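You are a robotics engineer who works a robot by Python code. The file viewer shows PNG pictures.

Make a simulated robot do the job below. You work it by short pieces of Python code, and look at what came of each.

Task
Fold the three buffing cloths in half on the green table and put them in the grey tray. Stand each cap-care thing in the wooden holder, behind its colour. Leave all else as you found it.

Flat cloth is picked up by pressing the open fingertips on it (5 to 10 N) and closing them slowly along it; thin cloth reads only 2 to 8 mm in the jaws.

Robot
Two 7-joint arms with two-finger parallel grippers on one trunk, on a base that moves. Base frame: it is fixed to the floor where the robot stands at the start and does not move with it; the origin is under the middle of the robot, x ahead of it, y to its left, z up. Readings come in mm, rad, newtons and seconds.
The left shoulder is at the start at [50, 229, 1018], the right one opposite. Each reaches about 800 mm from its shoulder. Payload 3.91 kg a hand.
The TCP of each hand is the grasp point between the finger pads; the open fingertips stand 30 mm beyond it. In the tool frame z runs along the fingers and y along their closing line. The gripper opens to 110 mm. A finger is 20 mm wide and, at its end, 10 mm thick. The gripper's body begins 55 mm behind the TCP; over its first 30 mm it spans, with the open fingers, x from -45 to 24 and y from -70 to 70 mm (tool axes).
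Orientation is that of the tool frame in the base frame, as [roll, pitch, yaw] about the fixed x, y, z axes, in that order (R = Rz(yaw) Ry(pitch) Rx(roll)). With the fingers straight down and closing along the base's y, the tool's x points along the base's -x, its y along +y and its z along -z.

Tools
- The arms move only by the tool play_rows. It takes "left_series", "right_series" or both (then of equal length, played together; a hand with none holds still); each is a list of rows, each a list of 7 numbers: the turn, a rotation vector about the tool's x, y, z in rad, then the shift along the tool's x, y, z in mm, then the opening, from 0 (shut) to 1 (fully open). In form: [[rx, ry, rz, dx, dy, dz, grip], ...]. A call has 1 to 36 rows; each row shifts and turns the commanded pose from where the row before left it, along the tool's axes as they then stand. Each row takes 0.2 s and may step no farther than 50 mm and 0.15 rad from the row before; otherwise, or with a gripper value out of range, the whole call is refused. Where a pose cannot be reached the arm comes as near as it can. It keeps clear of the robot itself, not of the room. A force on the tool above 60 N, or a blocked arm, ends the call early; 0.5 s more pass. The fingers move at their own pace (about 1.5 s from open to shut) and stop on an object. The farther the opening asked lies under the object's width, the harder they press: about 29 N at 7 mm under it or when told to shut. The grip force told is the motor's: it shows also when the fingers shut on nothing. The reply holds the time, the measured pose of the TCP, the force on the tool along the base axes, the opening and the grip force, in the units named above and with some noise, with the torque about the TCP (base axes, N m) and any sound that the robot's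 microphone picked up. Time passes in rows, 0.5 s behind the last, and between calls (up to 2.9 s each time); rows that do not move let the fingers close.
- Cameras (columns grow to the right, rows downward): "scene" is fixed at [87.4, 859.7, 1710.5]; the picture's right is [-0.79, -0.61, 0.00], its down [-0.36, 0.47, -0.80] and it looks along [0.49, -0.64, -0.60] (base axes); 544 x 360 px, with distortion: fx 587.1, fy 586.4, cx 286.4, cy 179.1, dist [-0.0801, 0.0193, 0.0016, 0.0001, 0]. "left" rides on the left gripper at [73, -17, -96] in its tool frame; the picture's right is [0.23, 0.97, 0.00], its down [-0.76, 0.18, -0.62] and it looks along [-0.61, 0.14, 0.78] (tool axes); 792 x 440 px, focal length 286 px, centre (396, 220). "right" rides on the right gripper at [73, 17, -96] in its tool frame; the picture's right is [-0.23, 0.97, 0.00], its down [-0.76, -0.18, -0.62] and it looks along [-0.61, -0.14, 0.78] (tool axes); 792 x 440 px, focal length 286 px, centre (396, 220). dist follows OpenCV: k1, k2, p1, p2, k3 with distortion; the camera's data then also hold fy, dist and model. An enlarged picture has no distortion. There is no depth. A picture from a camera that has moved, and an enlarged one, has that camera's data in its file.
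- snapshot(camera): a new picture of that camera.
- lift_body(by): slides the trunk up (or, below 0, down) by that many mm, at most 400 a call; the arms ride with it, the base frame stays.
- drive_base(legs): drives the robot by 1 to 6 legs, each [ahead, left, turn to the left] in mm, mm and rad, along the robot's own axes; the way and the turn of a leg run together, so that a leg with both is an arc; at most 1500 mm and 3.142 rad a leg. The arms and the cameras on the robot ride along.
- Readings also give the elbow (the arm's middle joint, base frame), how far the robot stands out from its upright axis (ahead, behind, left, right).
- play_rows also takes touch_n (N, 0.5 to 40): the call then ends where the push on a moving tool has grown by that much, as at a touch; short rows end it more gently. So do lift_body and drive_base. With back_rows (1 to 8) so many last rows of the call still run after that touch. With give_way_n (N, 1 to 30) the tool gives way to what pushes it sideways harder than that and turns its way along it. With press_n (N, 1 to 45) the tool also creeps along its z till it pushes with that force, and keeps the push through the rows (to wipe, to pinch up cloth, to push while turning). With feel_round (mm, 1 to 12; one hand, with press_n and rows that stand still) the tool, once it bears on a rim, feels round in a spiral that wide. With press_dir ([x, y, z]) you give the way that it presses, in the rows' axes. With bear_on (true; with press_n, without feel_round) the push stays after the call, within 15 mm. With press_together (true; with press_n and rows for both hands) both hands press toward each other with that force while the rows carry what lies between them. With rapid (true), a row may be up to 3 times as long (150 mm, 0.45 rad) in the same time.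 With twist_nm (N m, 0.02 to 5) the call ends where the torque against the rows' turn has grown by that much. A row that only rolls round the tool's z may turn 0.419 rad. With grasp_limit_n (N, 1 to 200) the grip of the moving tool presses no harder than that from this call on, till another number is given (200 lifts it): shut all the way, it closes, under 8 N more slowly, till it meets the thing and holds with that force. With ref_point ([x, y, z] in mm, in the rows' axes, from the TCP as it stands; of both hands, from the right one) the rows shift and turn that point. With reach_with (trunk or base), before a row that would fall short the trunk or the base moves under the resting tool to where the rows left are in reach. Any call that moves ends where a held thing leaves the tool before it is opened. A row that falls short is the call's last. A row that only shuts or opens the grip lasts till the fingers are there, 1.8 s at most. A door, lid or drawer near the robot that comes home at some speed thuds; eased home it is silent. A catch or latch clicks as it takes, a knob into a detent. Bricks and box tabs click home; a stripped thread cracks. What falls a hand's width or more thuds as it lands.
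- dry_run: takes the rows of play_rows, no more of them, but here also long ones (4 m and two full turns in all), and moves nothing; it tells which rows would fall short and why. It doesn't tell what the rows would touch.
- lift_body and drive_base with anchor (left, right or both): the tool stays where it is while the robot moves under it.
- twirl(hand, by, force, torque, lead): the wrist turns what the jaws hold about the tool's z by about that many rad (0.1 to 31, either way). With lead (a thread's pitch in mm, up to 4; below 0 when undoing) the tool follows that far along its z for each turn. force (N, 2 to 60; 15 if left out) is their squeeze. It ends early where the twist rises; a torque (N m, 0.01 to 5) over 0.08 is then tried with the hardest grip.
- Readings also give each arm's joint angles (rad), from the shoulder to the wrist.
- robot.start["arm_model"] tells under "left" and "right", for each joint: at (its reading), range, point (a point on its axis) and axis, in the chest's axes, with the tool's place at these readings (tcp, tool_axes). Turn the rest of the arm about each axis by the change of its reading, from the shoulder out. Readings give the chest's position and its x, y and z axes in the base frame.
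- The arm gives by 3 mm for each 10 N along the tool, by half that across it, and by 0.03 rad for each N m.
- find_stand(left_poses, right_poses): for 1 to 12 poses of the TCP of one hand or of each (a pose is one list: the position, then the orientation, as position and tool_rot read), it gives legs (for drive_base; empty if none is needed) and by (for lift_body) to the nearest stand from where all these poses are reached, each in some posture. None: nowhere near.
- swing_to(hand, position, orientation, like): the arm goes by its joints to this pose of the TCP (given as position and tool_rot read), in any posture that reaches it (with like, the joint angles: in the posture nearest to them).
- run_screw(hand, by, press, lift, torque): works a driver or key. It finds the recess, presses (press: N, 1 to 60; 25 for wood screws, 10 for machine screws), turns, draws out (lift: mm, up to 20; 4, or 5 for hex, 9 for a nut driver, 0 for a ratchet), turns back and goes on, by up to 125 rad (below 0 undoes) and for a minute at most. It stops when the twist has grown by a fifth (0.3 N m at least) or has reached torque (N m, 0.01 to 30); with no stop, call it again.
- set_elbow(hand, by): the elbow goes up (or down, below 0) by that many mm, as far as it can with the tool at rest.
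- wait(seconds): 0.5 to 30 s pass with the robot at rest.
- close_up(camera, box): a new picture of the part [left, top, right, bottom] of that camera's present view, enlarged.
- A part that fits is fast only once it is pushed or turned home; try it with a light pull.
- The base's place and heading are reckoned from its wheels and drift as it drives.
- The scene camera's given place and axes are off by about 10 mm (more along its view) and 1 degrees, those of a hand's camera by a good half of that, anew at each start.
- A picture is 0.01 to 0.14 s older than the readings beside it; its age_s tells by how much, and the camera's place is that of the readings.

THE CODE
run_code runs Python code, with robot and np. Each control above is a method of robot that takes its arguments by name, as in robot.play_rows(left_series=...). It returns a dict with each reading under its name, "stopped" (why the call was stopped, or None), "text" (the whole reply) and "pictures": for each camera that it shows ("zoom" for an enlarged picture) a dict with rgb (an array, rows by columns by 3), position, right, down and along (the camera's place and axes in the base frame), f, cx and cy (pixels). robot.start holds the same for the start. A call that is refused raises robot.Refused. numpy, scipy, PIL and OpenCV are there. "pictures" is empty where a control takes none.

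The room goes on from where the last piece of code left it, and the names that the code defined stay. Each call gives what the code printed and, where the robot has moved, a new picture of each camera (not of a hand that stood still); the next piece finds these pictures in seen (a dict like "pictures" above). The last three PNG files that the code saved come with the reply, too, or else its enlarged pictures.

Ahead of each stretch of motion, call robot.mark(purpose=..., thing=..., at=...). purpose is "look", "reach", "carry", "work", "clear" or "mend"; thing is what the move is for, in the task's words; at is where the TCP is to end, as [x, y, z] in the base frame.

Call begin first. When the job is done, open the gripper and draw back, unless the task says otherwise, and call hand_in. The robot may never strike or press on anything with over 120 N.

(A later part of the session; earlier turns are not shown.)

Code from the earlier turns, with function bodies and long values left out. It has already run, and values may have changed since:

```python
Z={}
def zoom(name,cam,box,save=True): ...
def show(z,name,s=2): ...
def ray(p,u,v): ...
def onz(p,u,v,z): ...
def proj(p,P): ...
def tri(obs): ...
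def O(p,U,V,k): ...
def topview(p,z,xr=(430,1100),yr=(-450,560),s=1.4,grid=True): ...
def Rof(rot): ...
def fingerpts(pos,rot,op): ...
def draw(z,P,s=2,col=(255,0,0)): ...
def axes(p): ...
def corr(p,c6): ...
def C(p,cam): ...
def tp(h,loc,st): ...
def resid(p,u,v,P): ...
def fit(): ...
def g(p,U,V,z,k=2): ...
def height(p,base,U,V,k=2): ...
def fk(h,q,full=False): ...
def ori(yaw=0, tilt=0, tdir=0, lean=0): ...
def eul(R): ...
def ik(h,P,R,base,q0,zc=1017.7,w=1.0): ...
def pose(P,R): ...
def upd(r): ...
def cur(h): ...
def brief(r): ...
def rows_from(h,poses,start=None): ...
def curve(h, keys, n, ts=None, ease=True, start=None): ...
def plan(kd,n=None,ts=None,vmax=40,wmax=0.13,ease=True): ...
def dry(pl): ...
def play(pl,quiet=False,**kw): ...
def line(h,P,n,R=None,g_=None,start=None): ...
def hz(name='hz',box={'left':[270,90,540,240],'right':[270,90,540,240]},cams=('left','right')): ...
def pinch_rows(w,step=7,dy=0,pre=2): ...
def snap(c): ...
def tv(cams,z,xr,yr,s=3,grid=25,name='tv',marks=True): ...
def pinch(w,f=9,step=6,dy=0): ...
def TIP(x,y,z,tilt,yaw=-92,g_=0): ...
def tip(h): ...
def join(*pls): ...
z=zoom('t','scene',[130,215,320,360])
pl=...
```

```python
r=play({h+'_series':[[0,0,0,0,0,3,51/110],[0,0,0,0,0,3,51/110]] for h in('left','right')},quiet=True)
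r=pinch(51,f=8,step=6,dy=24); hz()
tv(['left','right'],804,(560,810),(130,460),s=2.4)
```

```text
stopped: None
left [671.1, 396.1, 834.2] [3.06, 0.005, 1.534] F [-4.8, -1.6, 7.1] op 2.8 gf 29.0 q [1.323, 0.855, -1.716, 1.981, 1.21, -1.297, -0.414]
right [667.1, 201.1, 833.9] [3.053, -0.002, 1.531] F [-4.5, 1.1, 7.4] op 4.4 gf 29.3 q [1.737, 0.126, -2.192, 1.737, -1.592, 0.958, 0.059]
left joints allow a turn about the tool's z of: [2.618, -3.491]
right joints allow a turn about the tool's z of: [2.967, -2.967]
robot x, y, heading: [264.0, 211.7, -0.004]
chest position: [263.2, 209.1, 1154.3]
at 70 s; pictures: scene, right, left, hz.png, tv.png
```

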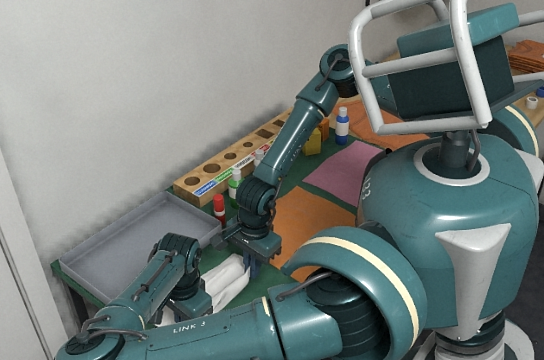

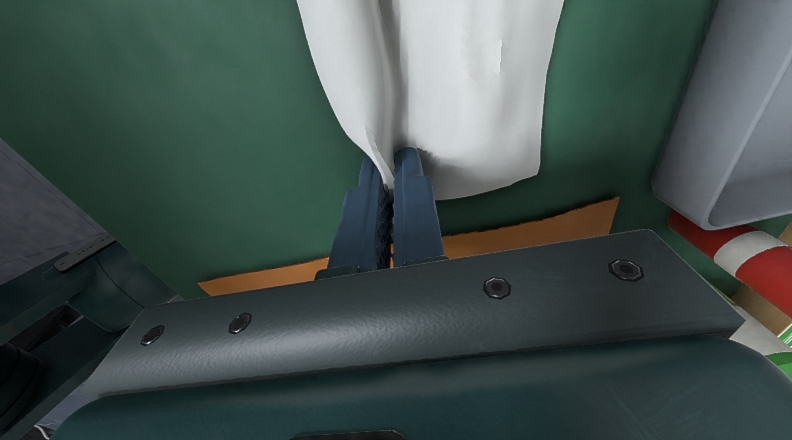

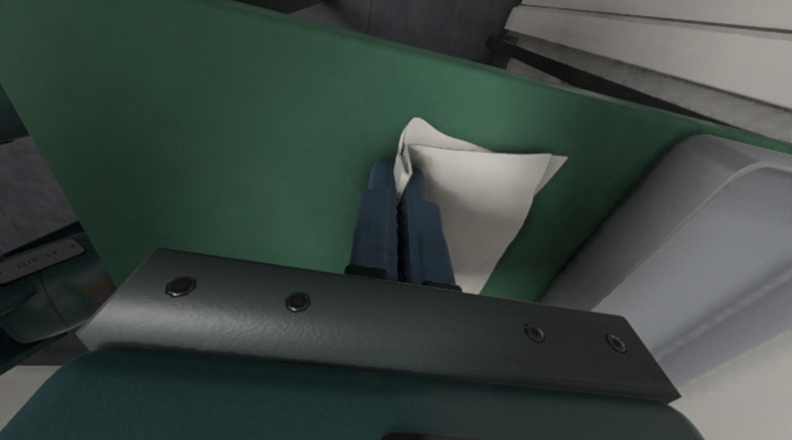

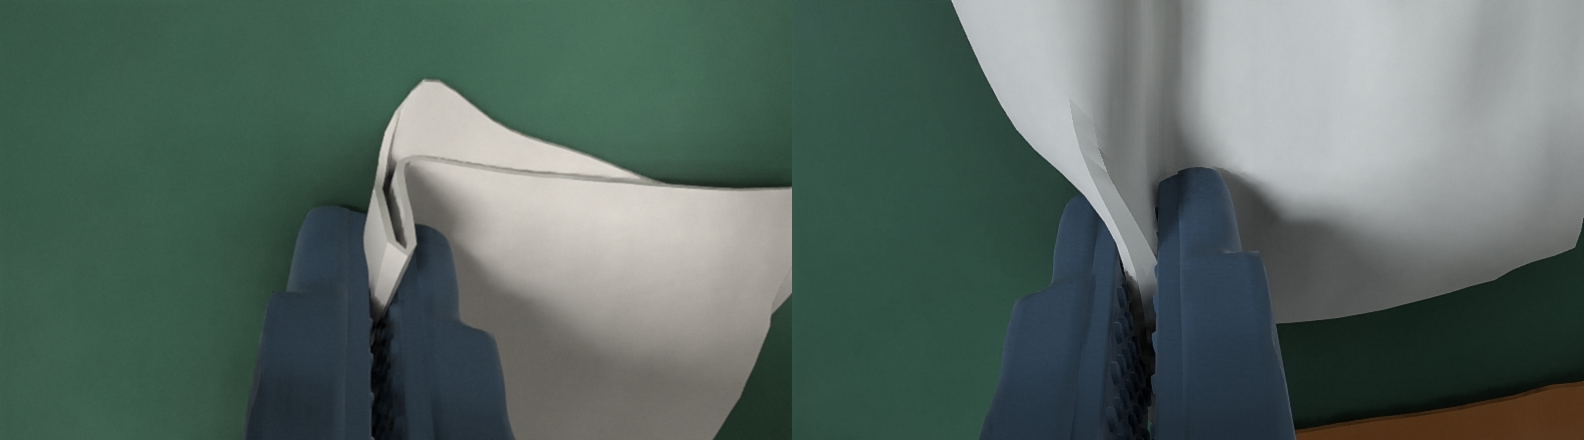

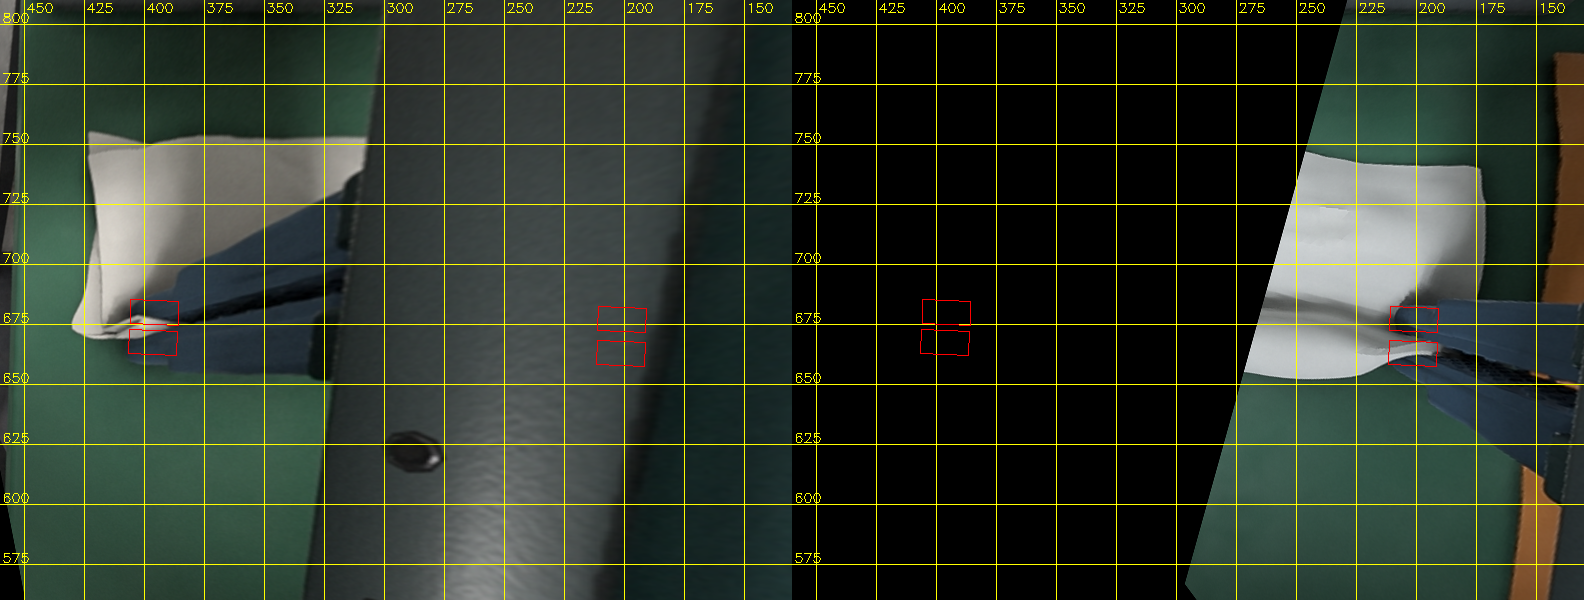

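```python
def tray_keys(h,y,dx,zf,L=80):
    t=tip(h)
    up=[TIP(t[0]+2,t[1],850,8),TIP(t[0]+45,t[1]+(y-t[1])*.3,zf+L+40,16),TIP(850+dx,y,zf+L+52,28)]
    dn=[TIP(950+dx,y,zf+L+42,35),TIP(980+dx,y,zf+L+20,37),TIP(968+dx,y,zf+L,38),TIP(936+dx,y,zf+50,39),TIP(908+dx,y,zf+24,40),TIP(884+dx,y,zf+9,40)]
    return up,dn
pl={}
for h,y,dx in(('left',388,3),('right',193,-3)):
    up,dn=tray_keys(h,y,dx,805)
    pl[h+'_series']=rows_from(h,curve(h,up+dn,30,ts=[.1,.24,.42,.56,.65,.72,.82,.91,1]))
dry(pl)
```

```text
30 rows; every row is in reach
at 70 s; pictures: scene
```

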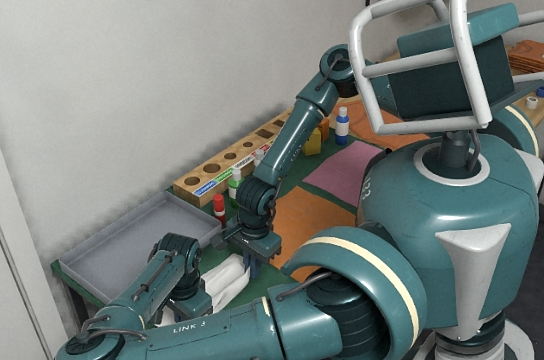

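```python
robot.mark(purpose='carry',thing='folded white buffing cloth',at=[868,388,837])
pl={};DN={}
for h,y,dx in(('left',388,3),('right',193,-3)):
    up,dn=tray_keys(h,y,dx,805); DN[h]=dn[1:]
    pl[h+'_series']=rows_from(h,curve(h,up+dn[:1],17,ts=[.17,.42,.74,1]))
r=play(pl); hz('hz',{'left':[270,20,620,214],'right':[270,0,620,194]})
z=zoom('t','scene',[60,150,260,310]); show(z,'t')
```

```text
stopped: None
left [937.2, 390.8, 949.5] [2.526, -0.007, 1.543] F [0.7, 0.1, -0.8] op 2.5 gf 28.8 q [1.477, 0.534, -1.573, 1.26, 1.058, -1.054, -0.733]
right [931.8, 193.5, 948.8] [2.534, -0.002, 1.539] F [-0.1, 0.5, -0.1] op 3.7 gf 29.3 q [1.754, 0.002, -2.142, 0.991, -1.676, 0.894, -0.391]
left joints allow a turn about the tool's z of: [2.269, -4.712]
right joints allow a turn about the tool's z of: [3.491, -2.618]
robot x, y, heading: [264.0, 211.7, -0.004]
chest position: [264.6, 209.4, 1153.5]
at 74 s; pictures: scene, right, left, hz.png, t.png
```

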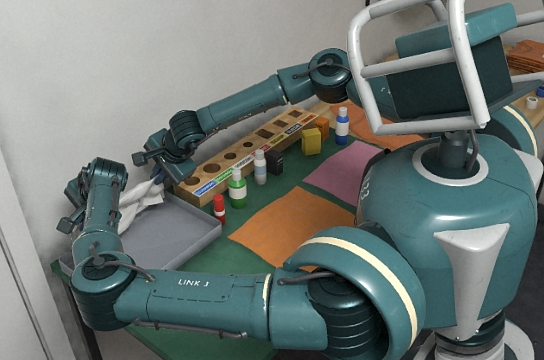

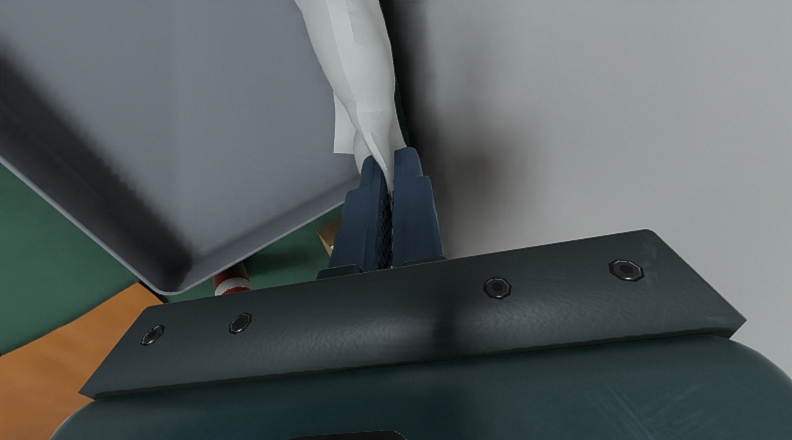

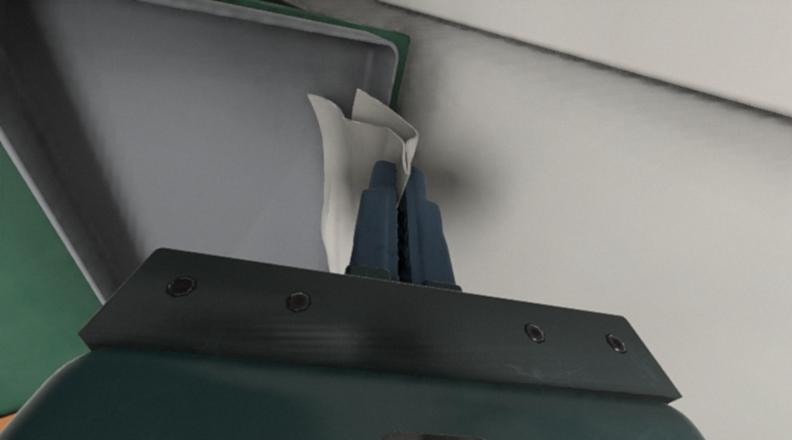

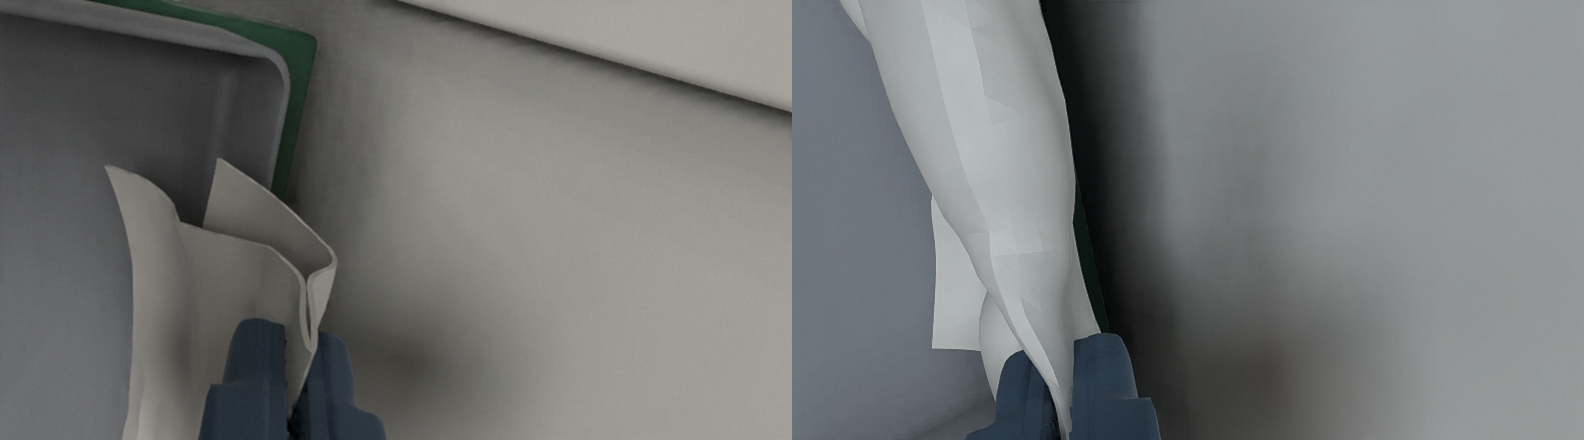

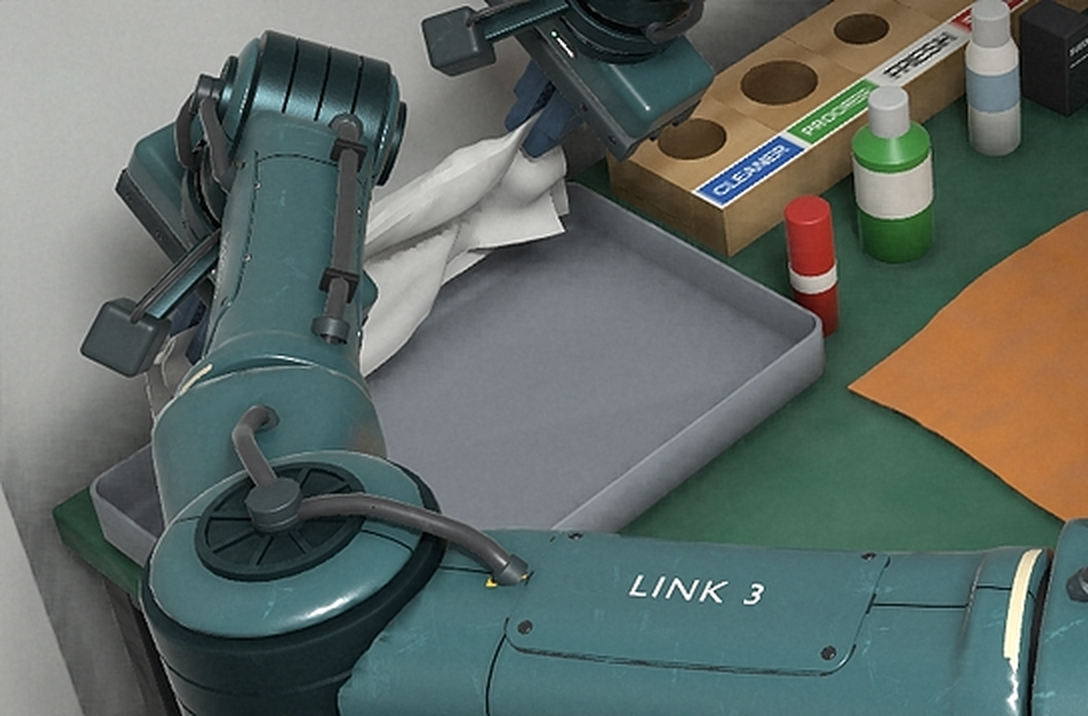

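```python
def ony(p,u,v,y):
    o,d=ray(p,u,v); return o+d*(y-o[1])/d[1]
pL=C(Z['tleft'],'left'); pR=C(Z['tright'],'right'); pS=C(Z['t'],'scene')
for y in(412,420): print(y,ony(pL,105,165,y),ony(pL,218,157,y))
print(tri([(pR,932-792,348),(pS,564/2,231/2)]))
print(tip('left'),tip('right'))
```

```text
412 [938.1 412.  858. ] [975.1 412.  851. ]
420 [927.8 420.  881.2] [959.4 420.  875.2]
(array([941.2, 187.1, 859.9]), [1.3, 1.3])
[954.5 390.5 925. ] [948.9 193.  924.2]
at 74 s; pictures: none, as the robot has not moved
```

```python
pl={}
for h,y,dx in(('left',389,3),('right',193,-3)):
    keys=[TIP(972+dx,y,895,37),TIP(966+dx,y,876,38),TIP(938+dx,y,855,39),TIP(906+dx,y,832,40),TIP(878+dx,y,815,40)]
    pl[h+'_series']=rows_from(h,curve(h,keys,15))
r=play(pl); hz('hz',{'left':[270,20,620,214],'right':[270,0,620,194]})
z=zoom('t','scene',[60,150,260,310]); show(z,'t')
```

```text
stopped: None
left [861.4, 389.5, 837.8] [2.444, 0.002, 1.534] F [0.6, 0.2, -1.0] op 2.5 gf 29.2 q [1.246, 0.677, -1.655, 1.573, 0.63, -0.935, -0.346]
right [856.4, 193.7, 837.4] [2.447, 0.0, 1.538] F [0.3, 0.5, 0.6] op 3.7 gf 29.0 q [1.593, 0.072, -2.199, 1.337, -2.244, 0.913, 0.188]
left joints allow a turn about the tool's z of: [3.316, -4.538]
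right joints allow a turn about the tool's z of: [3.316, -3.316]
robot x, y, heading: [264.0, 211.7, -0.004]
chest position: [264.8, 209.3, 1154.3]
at 78 s; pictures: scene, right, left, hz.png, t.png
```

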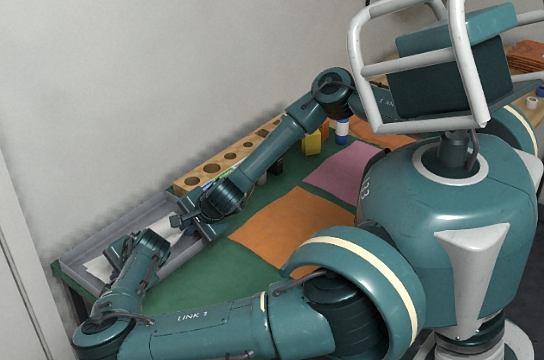

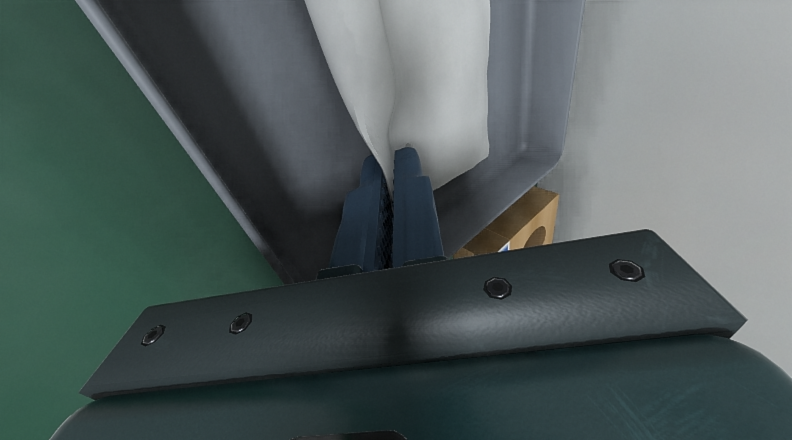

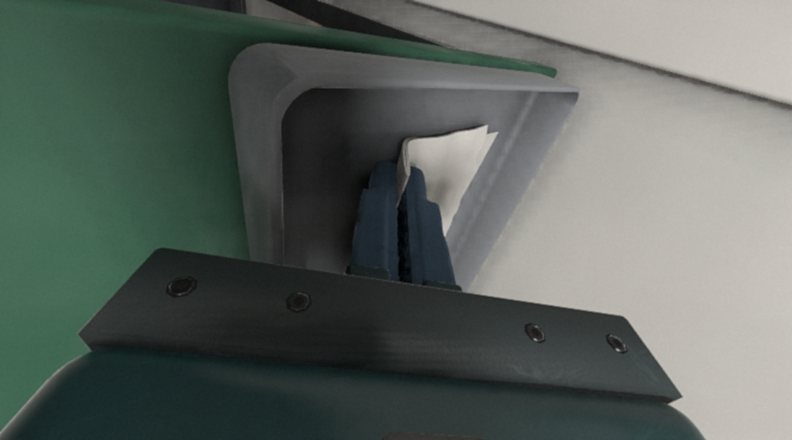

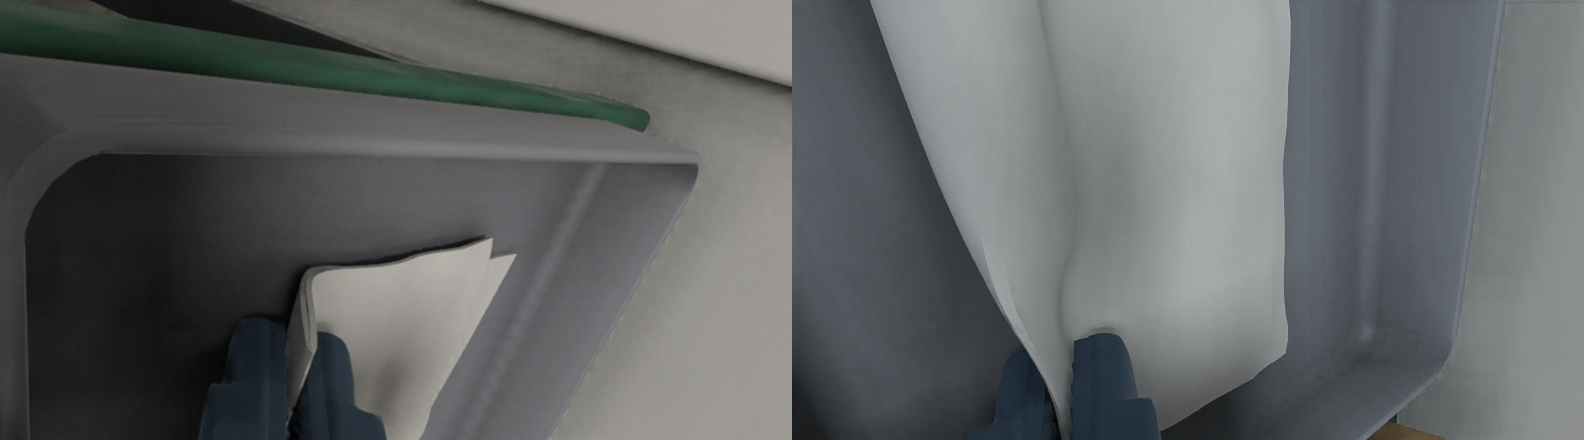

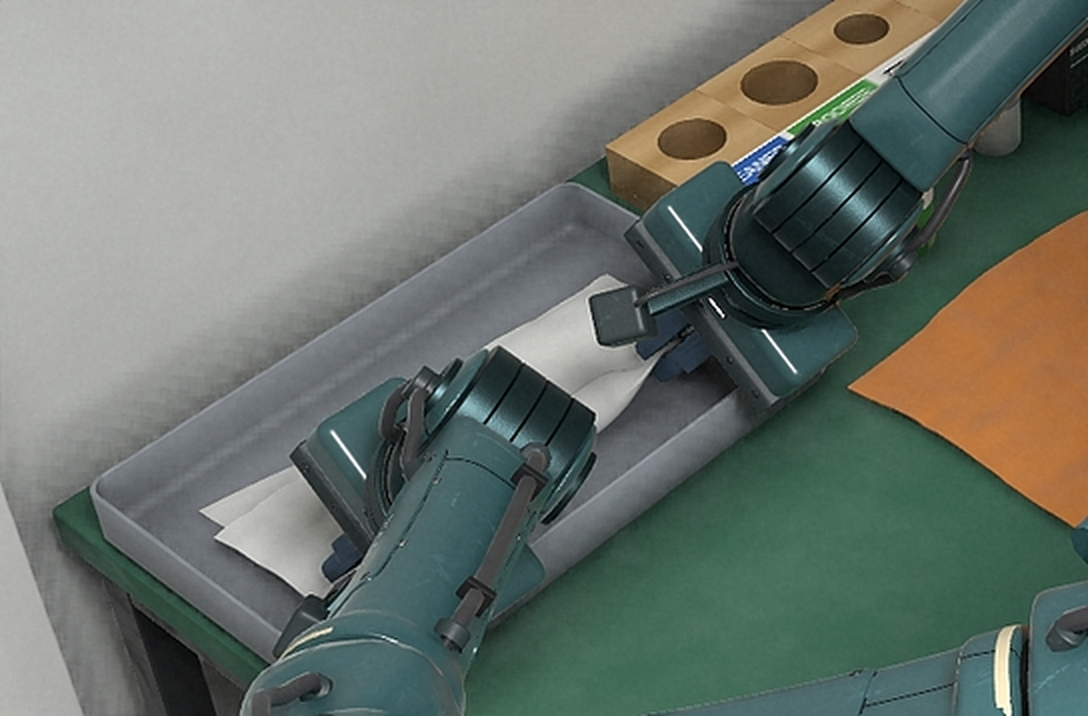

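```python
robot.mark(purpose='clear',thing='folded white buffing cloth',at=[820,389,900])
REL=[[0,0,0,0,6,0,14/110],[0,0,0,0,6,0,26/110],[0,0,0,0,0,0,26/110],[0,0,0,0,0,-7,26/110],[0,0,0,0,0,-13,26/110],[0,0,0,0,0,-16,26/110],[0,0,0,0,3,-18,26/110],[0,0,0,0,6,-14,30/110]]
r=play({h+'_series':REL for h in('left','right')}); hz('hz',{'left':[270,20,620,214],'right':[270,0,620,194]})
z=zoom('t','scene',[60,150,260,310]); show(z,'t')
```

```text
stopped: None
left [833.8, 390.9, 903.4] [2.443, 0.002, 1.532] F [0.6, 0.5, -1.3] op 29.7 gf 0.1 q [1.365, 0.777, -1.637, 1.794, 0.717, -1.08, -0.342]
right [829.1, 194.8, 903.1] [2.438, 0.007, 1.538] F [0.1, 0.4, 0.0] op 29.7 gf 0.0 q [1.759, 0.131, -2.157, 1.56, -2.175, 1.025, 0.216]
left joints allow a turn about the tool's z of: [3.142, -4.538]
right joints allow a turn about the tool's z of: [3.491, -3.491]
robot x, y, heading: [264.0, 211.7, -0.004]
chest position: [264.6, 209.3, 1153.4]
at 80 s; pictures: scene, right, left, hz.png, t.png
```

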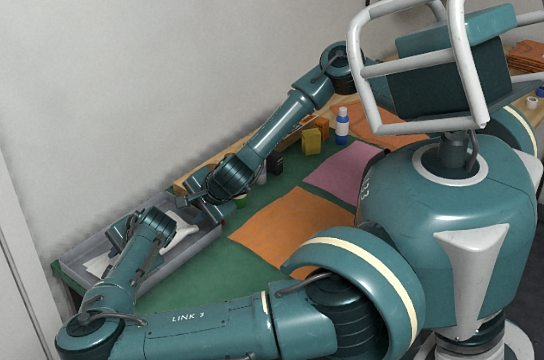

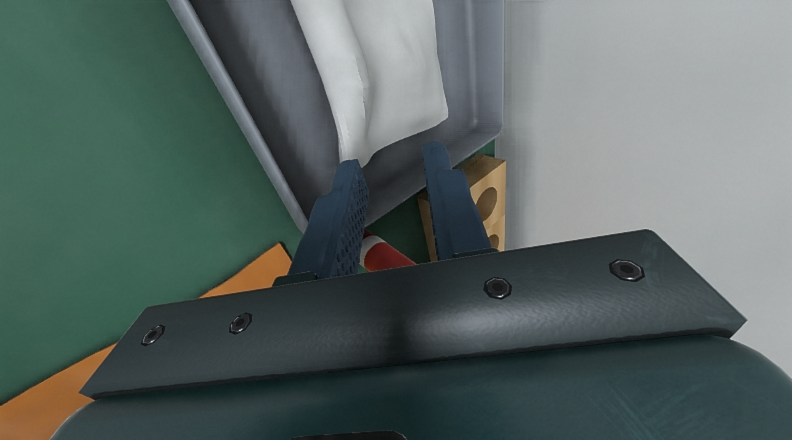

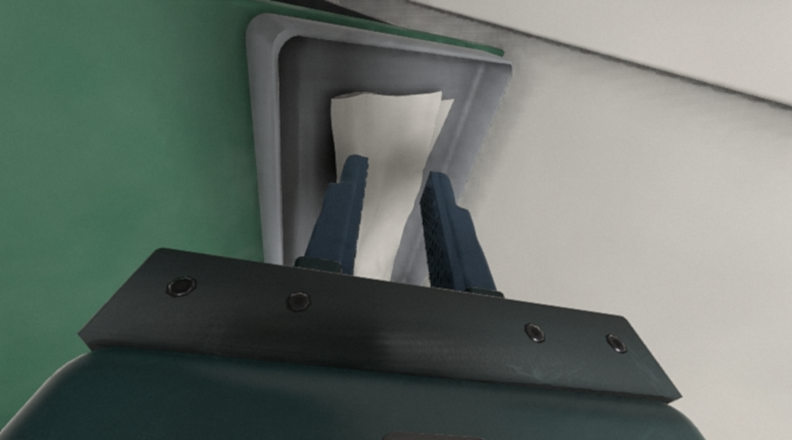

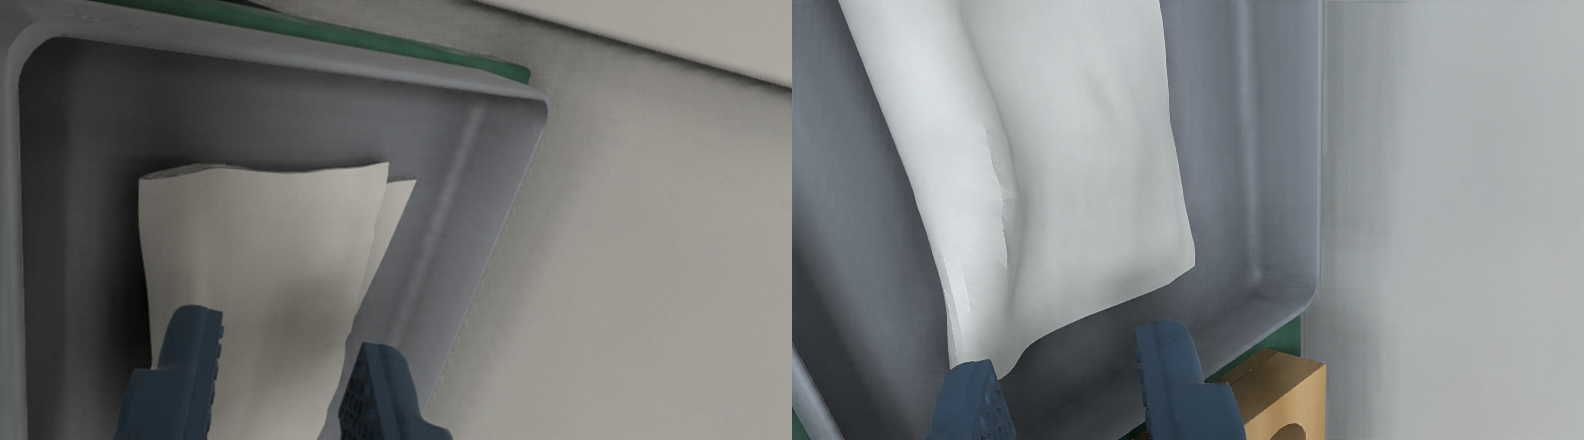

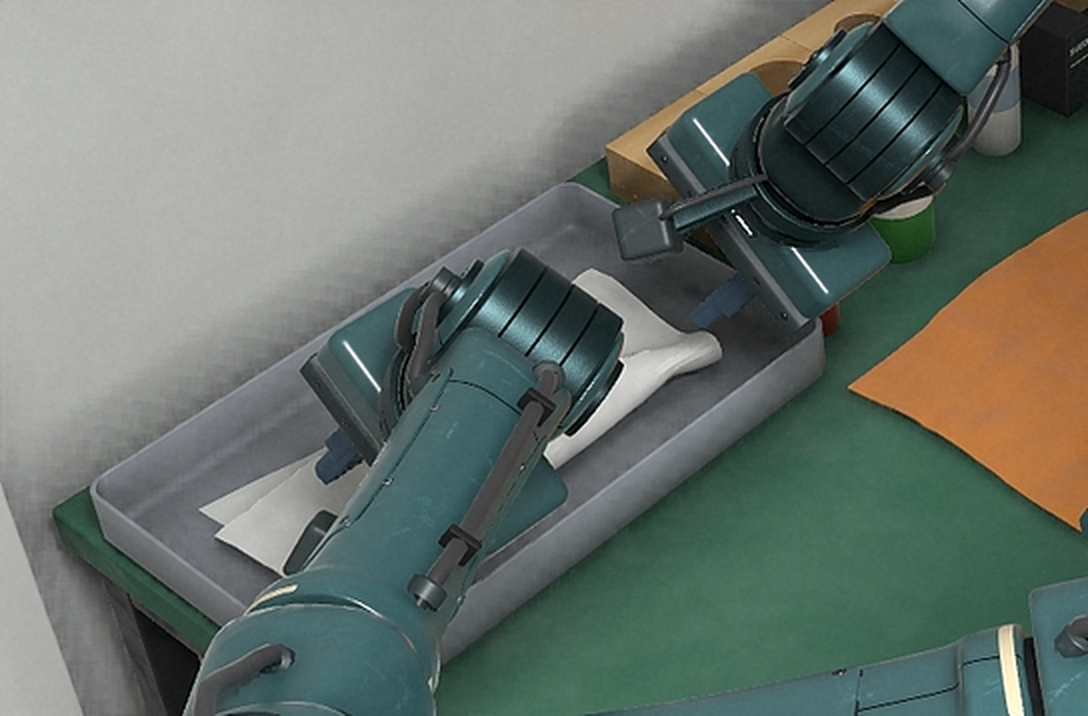

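```python
tv(['left','right'],808,(790,1030),(120,450),s=2.4)
z1=zoom('t1','right',[290,70,480,176]); z2=zoom('t2','scene',[150,190,215,235]); show(z1,'t1',1.5); show(z2,'t2',2)
```

```text
at 80 s; pictures: tv.png, t1.png, t2.png
```

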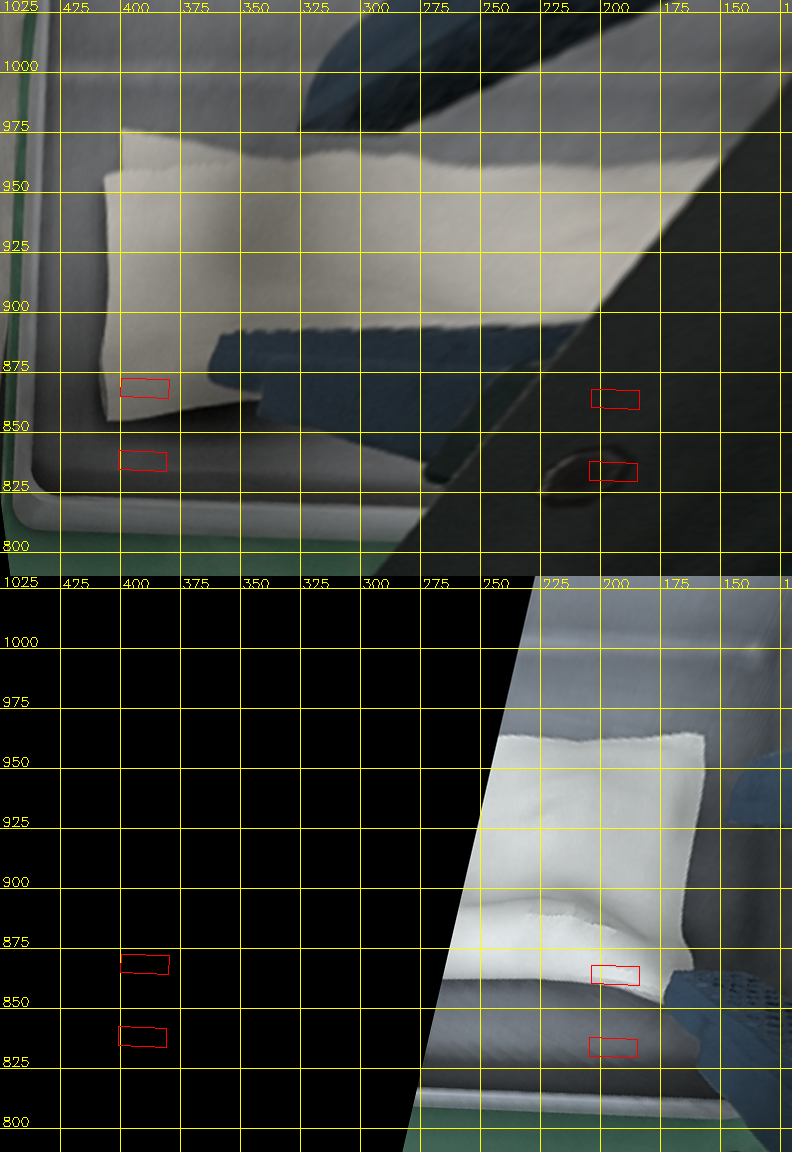

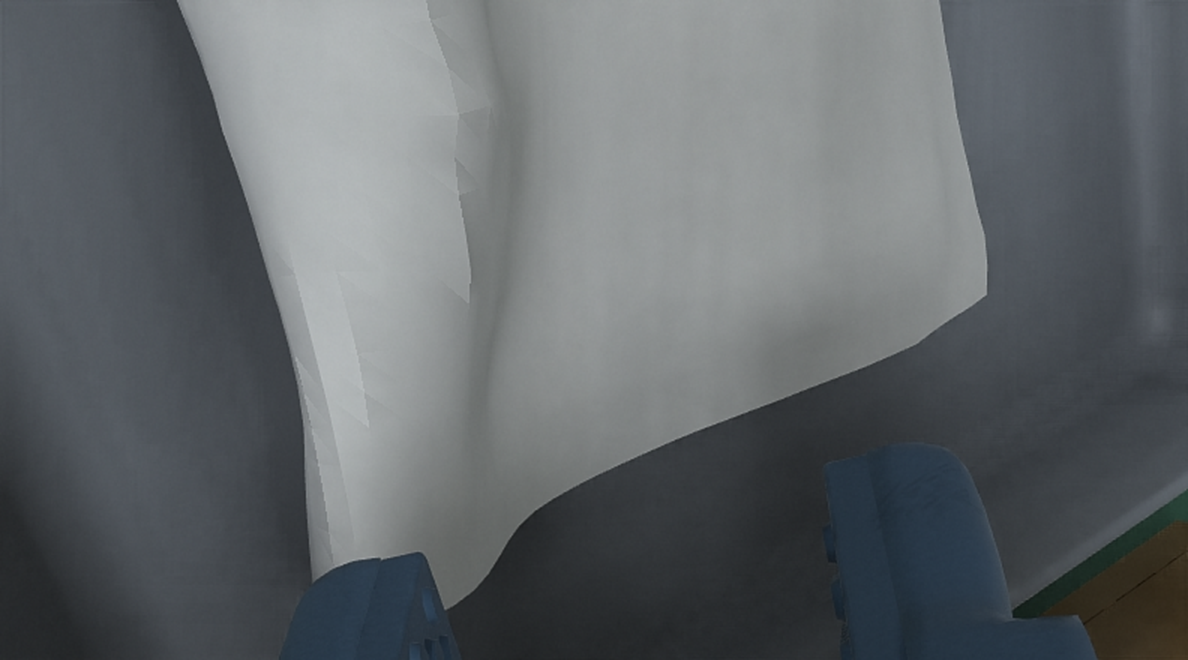

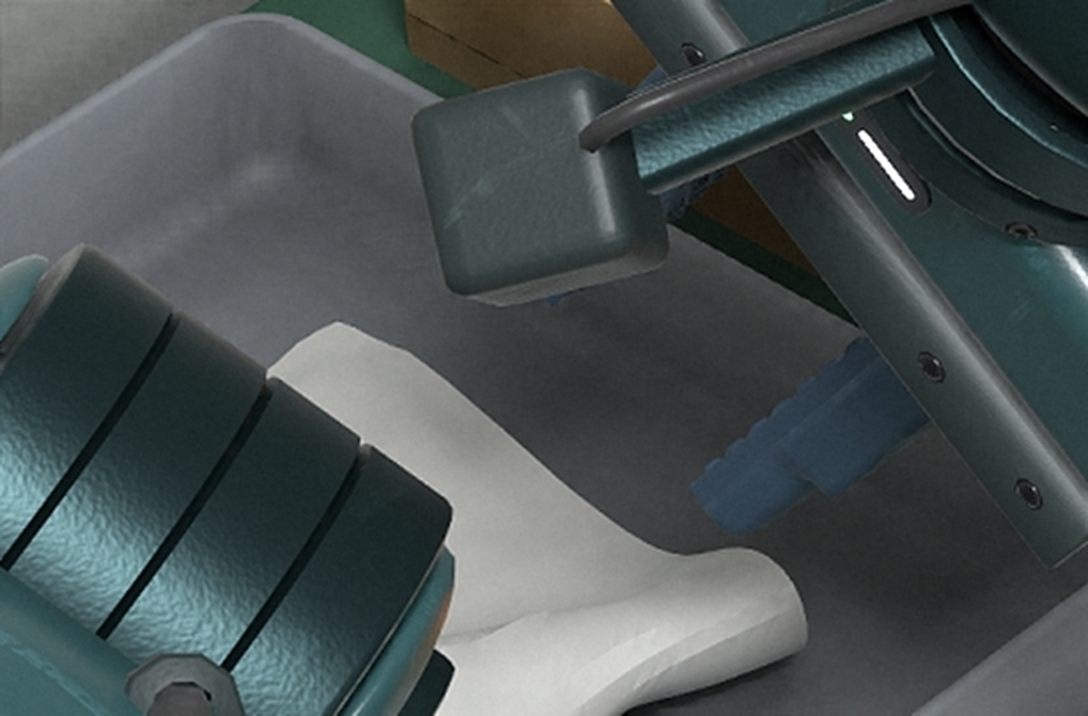

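```python
YO=-93.5
pl=plan({'left':[TIP(775,350,905,28,-92,50),TIP(690,200,880,8,YO,70),TIP(660,128,835,0,YO,70)],
         'right':[TIP(765,160,905,28,-92,50),TIP(678,5,880,8,YO,70),TIP(647,-68,835,0,YO,70)]},vmax=34)
r=dry(pl)
if 'every row' in r['text']:
    robot.mark(purpose='reach',thing='orange buffing cloth',at=[660,128,835])
    r=play(pl)
    tv(['left','right'],803,(490,810),(-140,190),s=2.4)
    z=zoom('t','scene',[60,150,260,310]); show(z,'t')
```

```text
14 rows; every row is in reach
stopped: None
left [659.8, 128.3, 865.2] [-3.141, 0.002, 1.512] F [0.1, 0.4, -0.2] op 69.7 gf 0.2 q [1.312, 0.026, -1.593, 1.501, 1.314, -1.524, -0.143]
right [645.3, -67.9, 864.1] [-3.14, -0.009, 1.51] F [-0.1, 0.3, 0.0] op 69.7 gf 0.0 q [1.773, 1.073, -2.162, 2.054, -1.674, 1.155, -0.541]
left joints allow a turn about the tool's z of: [2.793, -3.491]
right joints allow a turn about the tool's z of: [3.491, -2.443]
robot x, y, heading: [264.0, 211.7, -0.004]
chest position: [264.5, 209.3, 1153.7]
at 84 s; pictures: scene, right, left, tv.png, t.png
```

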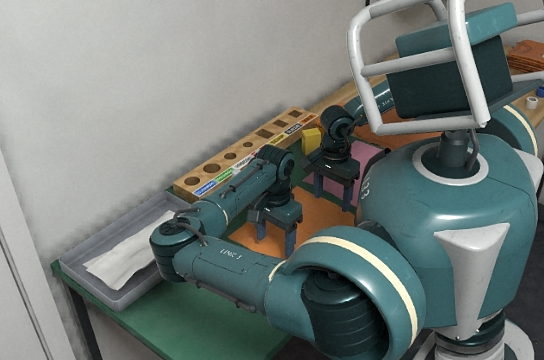

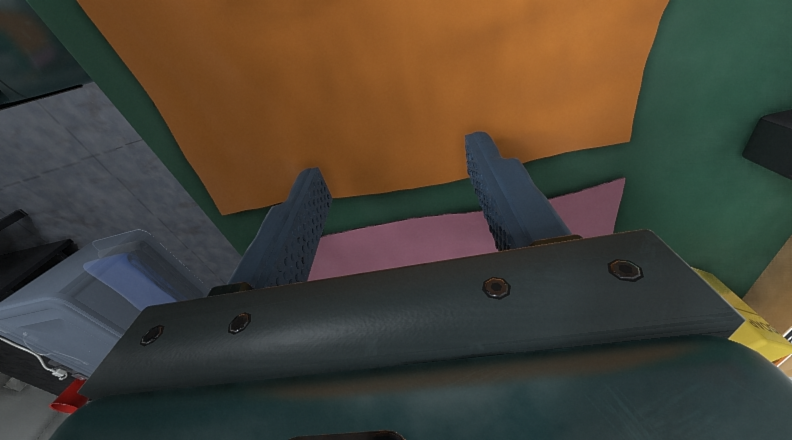

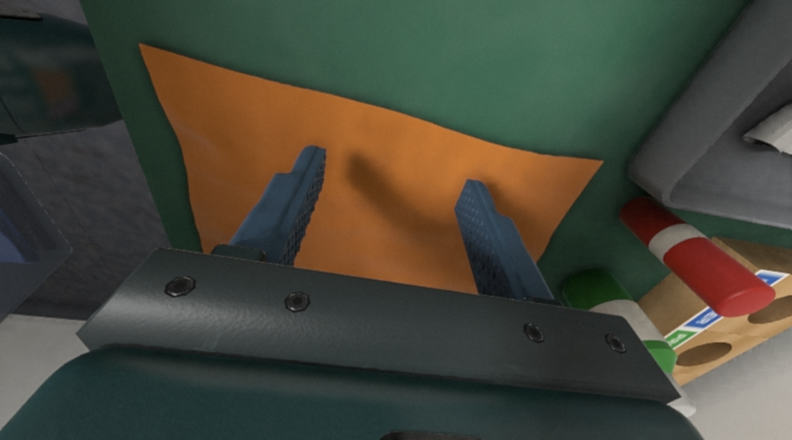

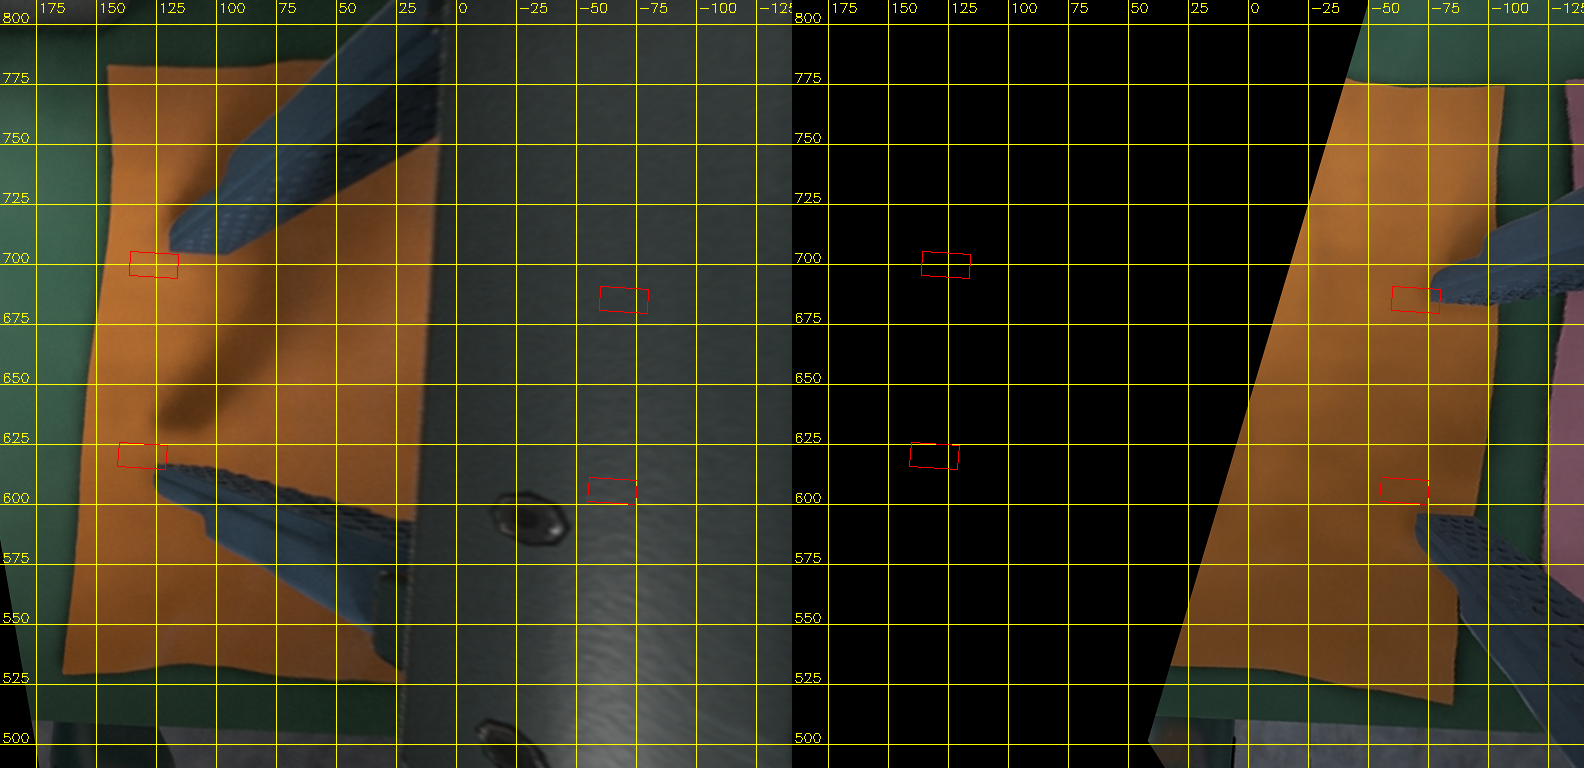

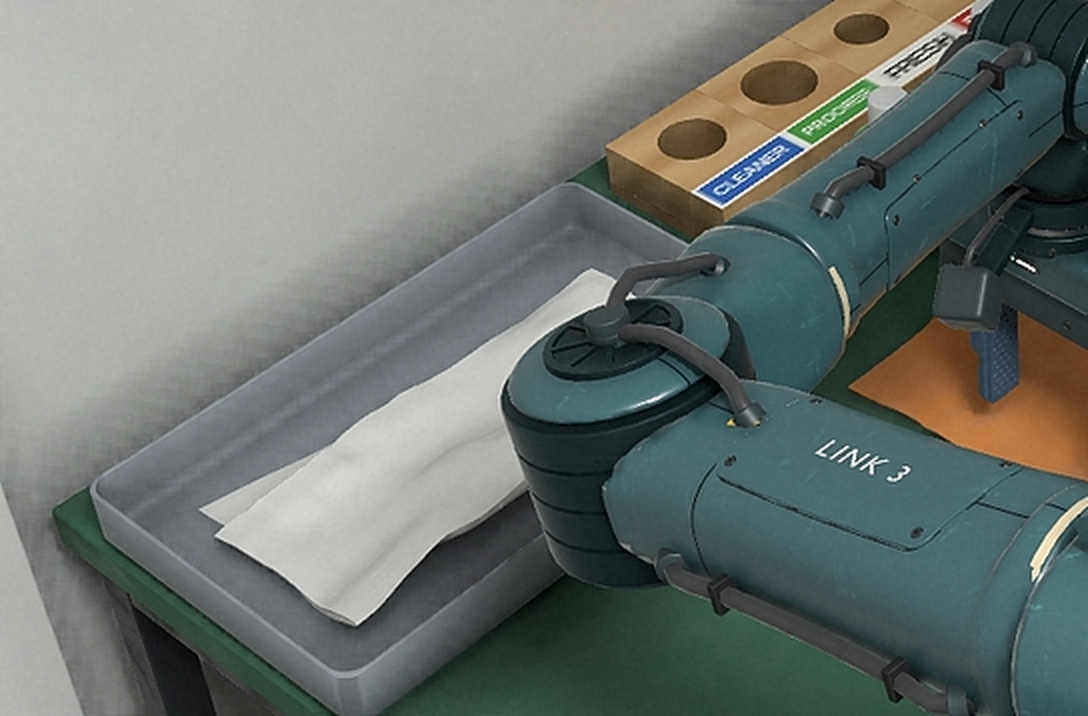

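```python
pl=plan({'left':[TIP(657,128,806,0,YO,70)],'right':[TIP(646,-70,806,0,YO,70)]},n=4)
r=play(pl,quiet=True); print(r['left_force'],r['right_force'])
robot.mark(purpose='work',thing='orange buffing cloth',at=[657,128,833])
r=pinch(70); hz()
tv(['left','right'],803,(490,810),(-140,190),s=2.4)
```

```text
[0.4, 0.0, -0.2] [-0.2, 0.2, 0.2]
stopped: stopped in row 4 (right hand): the held thing left the tool; the commanded pose is now the measured one
left [657.6, 126.7, 834.2] [-3.139, -0.004, 1.506] F [0.1, 0.3, 2.4] op 58.4 gf 0.1 q [1.26, 0.01, -1.628, 1.457, 1.271, -1.484, -0.162]
right [645.5, -68.7, 834.0] [-3.136, 0.005, 1.512] F [0.2, 0.5, 3.0] op 57.0 gf 0.0 q [1.698, 1.037, -2.176, 2.012, -1.731, 1.103, -0.522]
left joints allow a turn about the tool's z of: [2.793, -3.665]
right joints allow a turn about the tool's z of: [3.491, -2.443]
robot x, y, heading: [264.1, 211.7, -0.004]
chest position: [264.2, 209.5, 1153.4]
stopped in row 4 (right hand): the held thing left the tool; the commanded pose is now the measured one
stopped: stopped in row 5 (left hand): the held thing left the tool; the commanded pose is now the measured one
left [657.7, 125.9, 834.1] [-3.135, -0.005, 1.505] F [0.7, -0.2, 1.1] op 31.5 gf 0.9 q [1.26, 0.009, -1.627, 1.454, 1.274, -1.485, -0.168]
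right [645.6, -68.0, 834.2] [-3.137, 0.007, 1.511] F [-0.8, 0.8, 2.5] op 31.3 gf 0.6 q [1.695, 1.037, -2.173, 2.014, -1.733, 1.107, -0.518]
left joints allow a turn about the tool's z of: [2.793, -3.665]
right joints allow a turn about the tool's z of: [3.491, -2.443]
robot x, y, heading: [264.1, 211.7, -0.004]
chest position: [264.4, 209.4, 1153.3]
stopped in row 5 (left hand): the held thing left the tool; the commanded pose is now the measured one
stopped: None
left [655.0, 125.5, 833.9] [-3.135, -0.002, 1.499] F [-3.3, 0.3, 8.8] op 3.2 gf 13.1 q [1.255, 0.009, -1.625, 1.456, 1.272, -1.485, -0.169]
right [644.7, -67.5, 834.0] [-3.14, 0.009, 1.511] F [-1.3, 0.3, 9.0] op 4.4 gf 3.9 q [1.691, 1.033, -2.171, 2.014, -1.74, 1.105, -0.513]
left joints allow a turn about the tool's z of: [2.793, -3.665]
right joints allow a turn about the tool's z of: [3.491, -2.443]
robot x, y, heading: [264.0, 211.7, -0.004]
chest position: [263.4, 209.8, 1153.5]
at 96 s; pictures: scene, right, left, hz.png, tv.png
```

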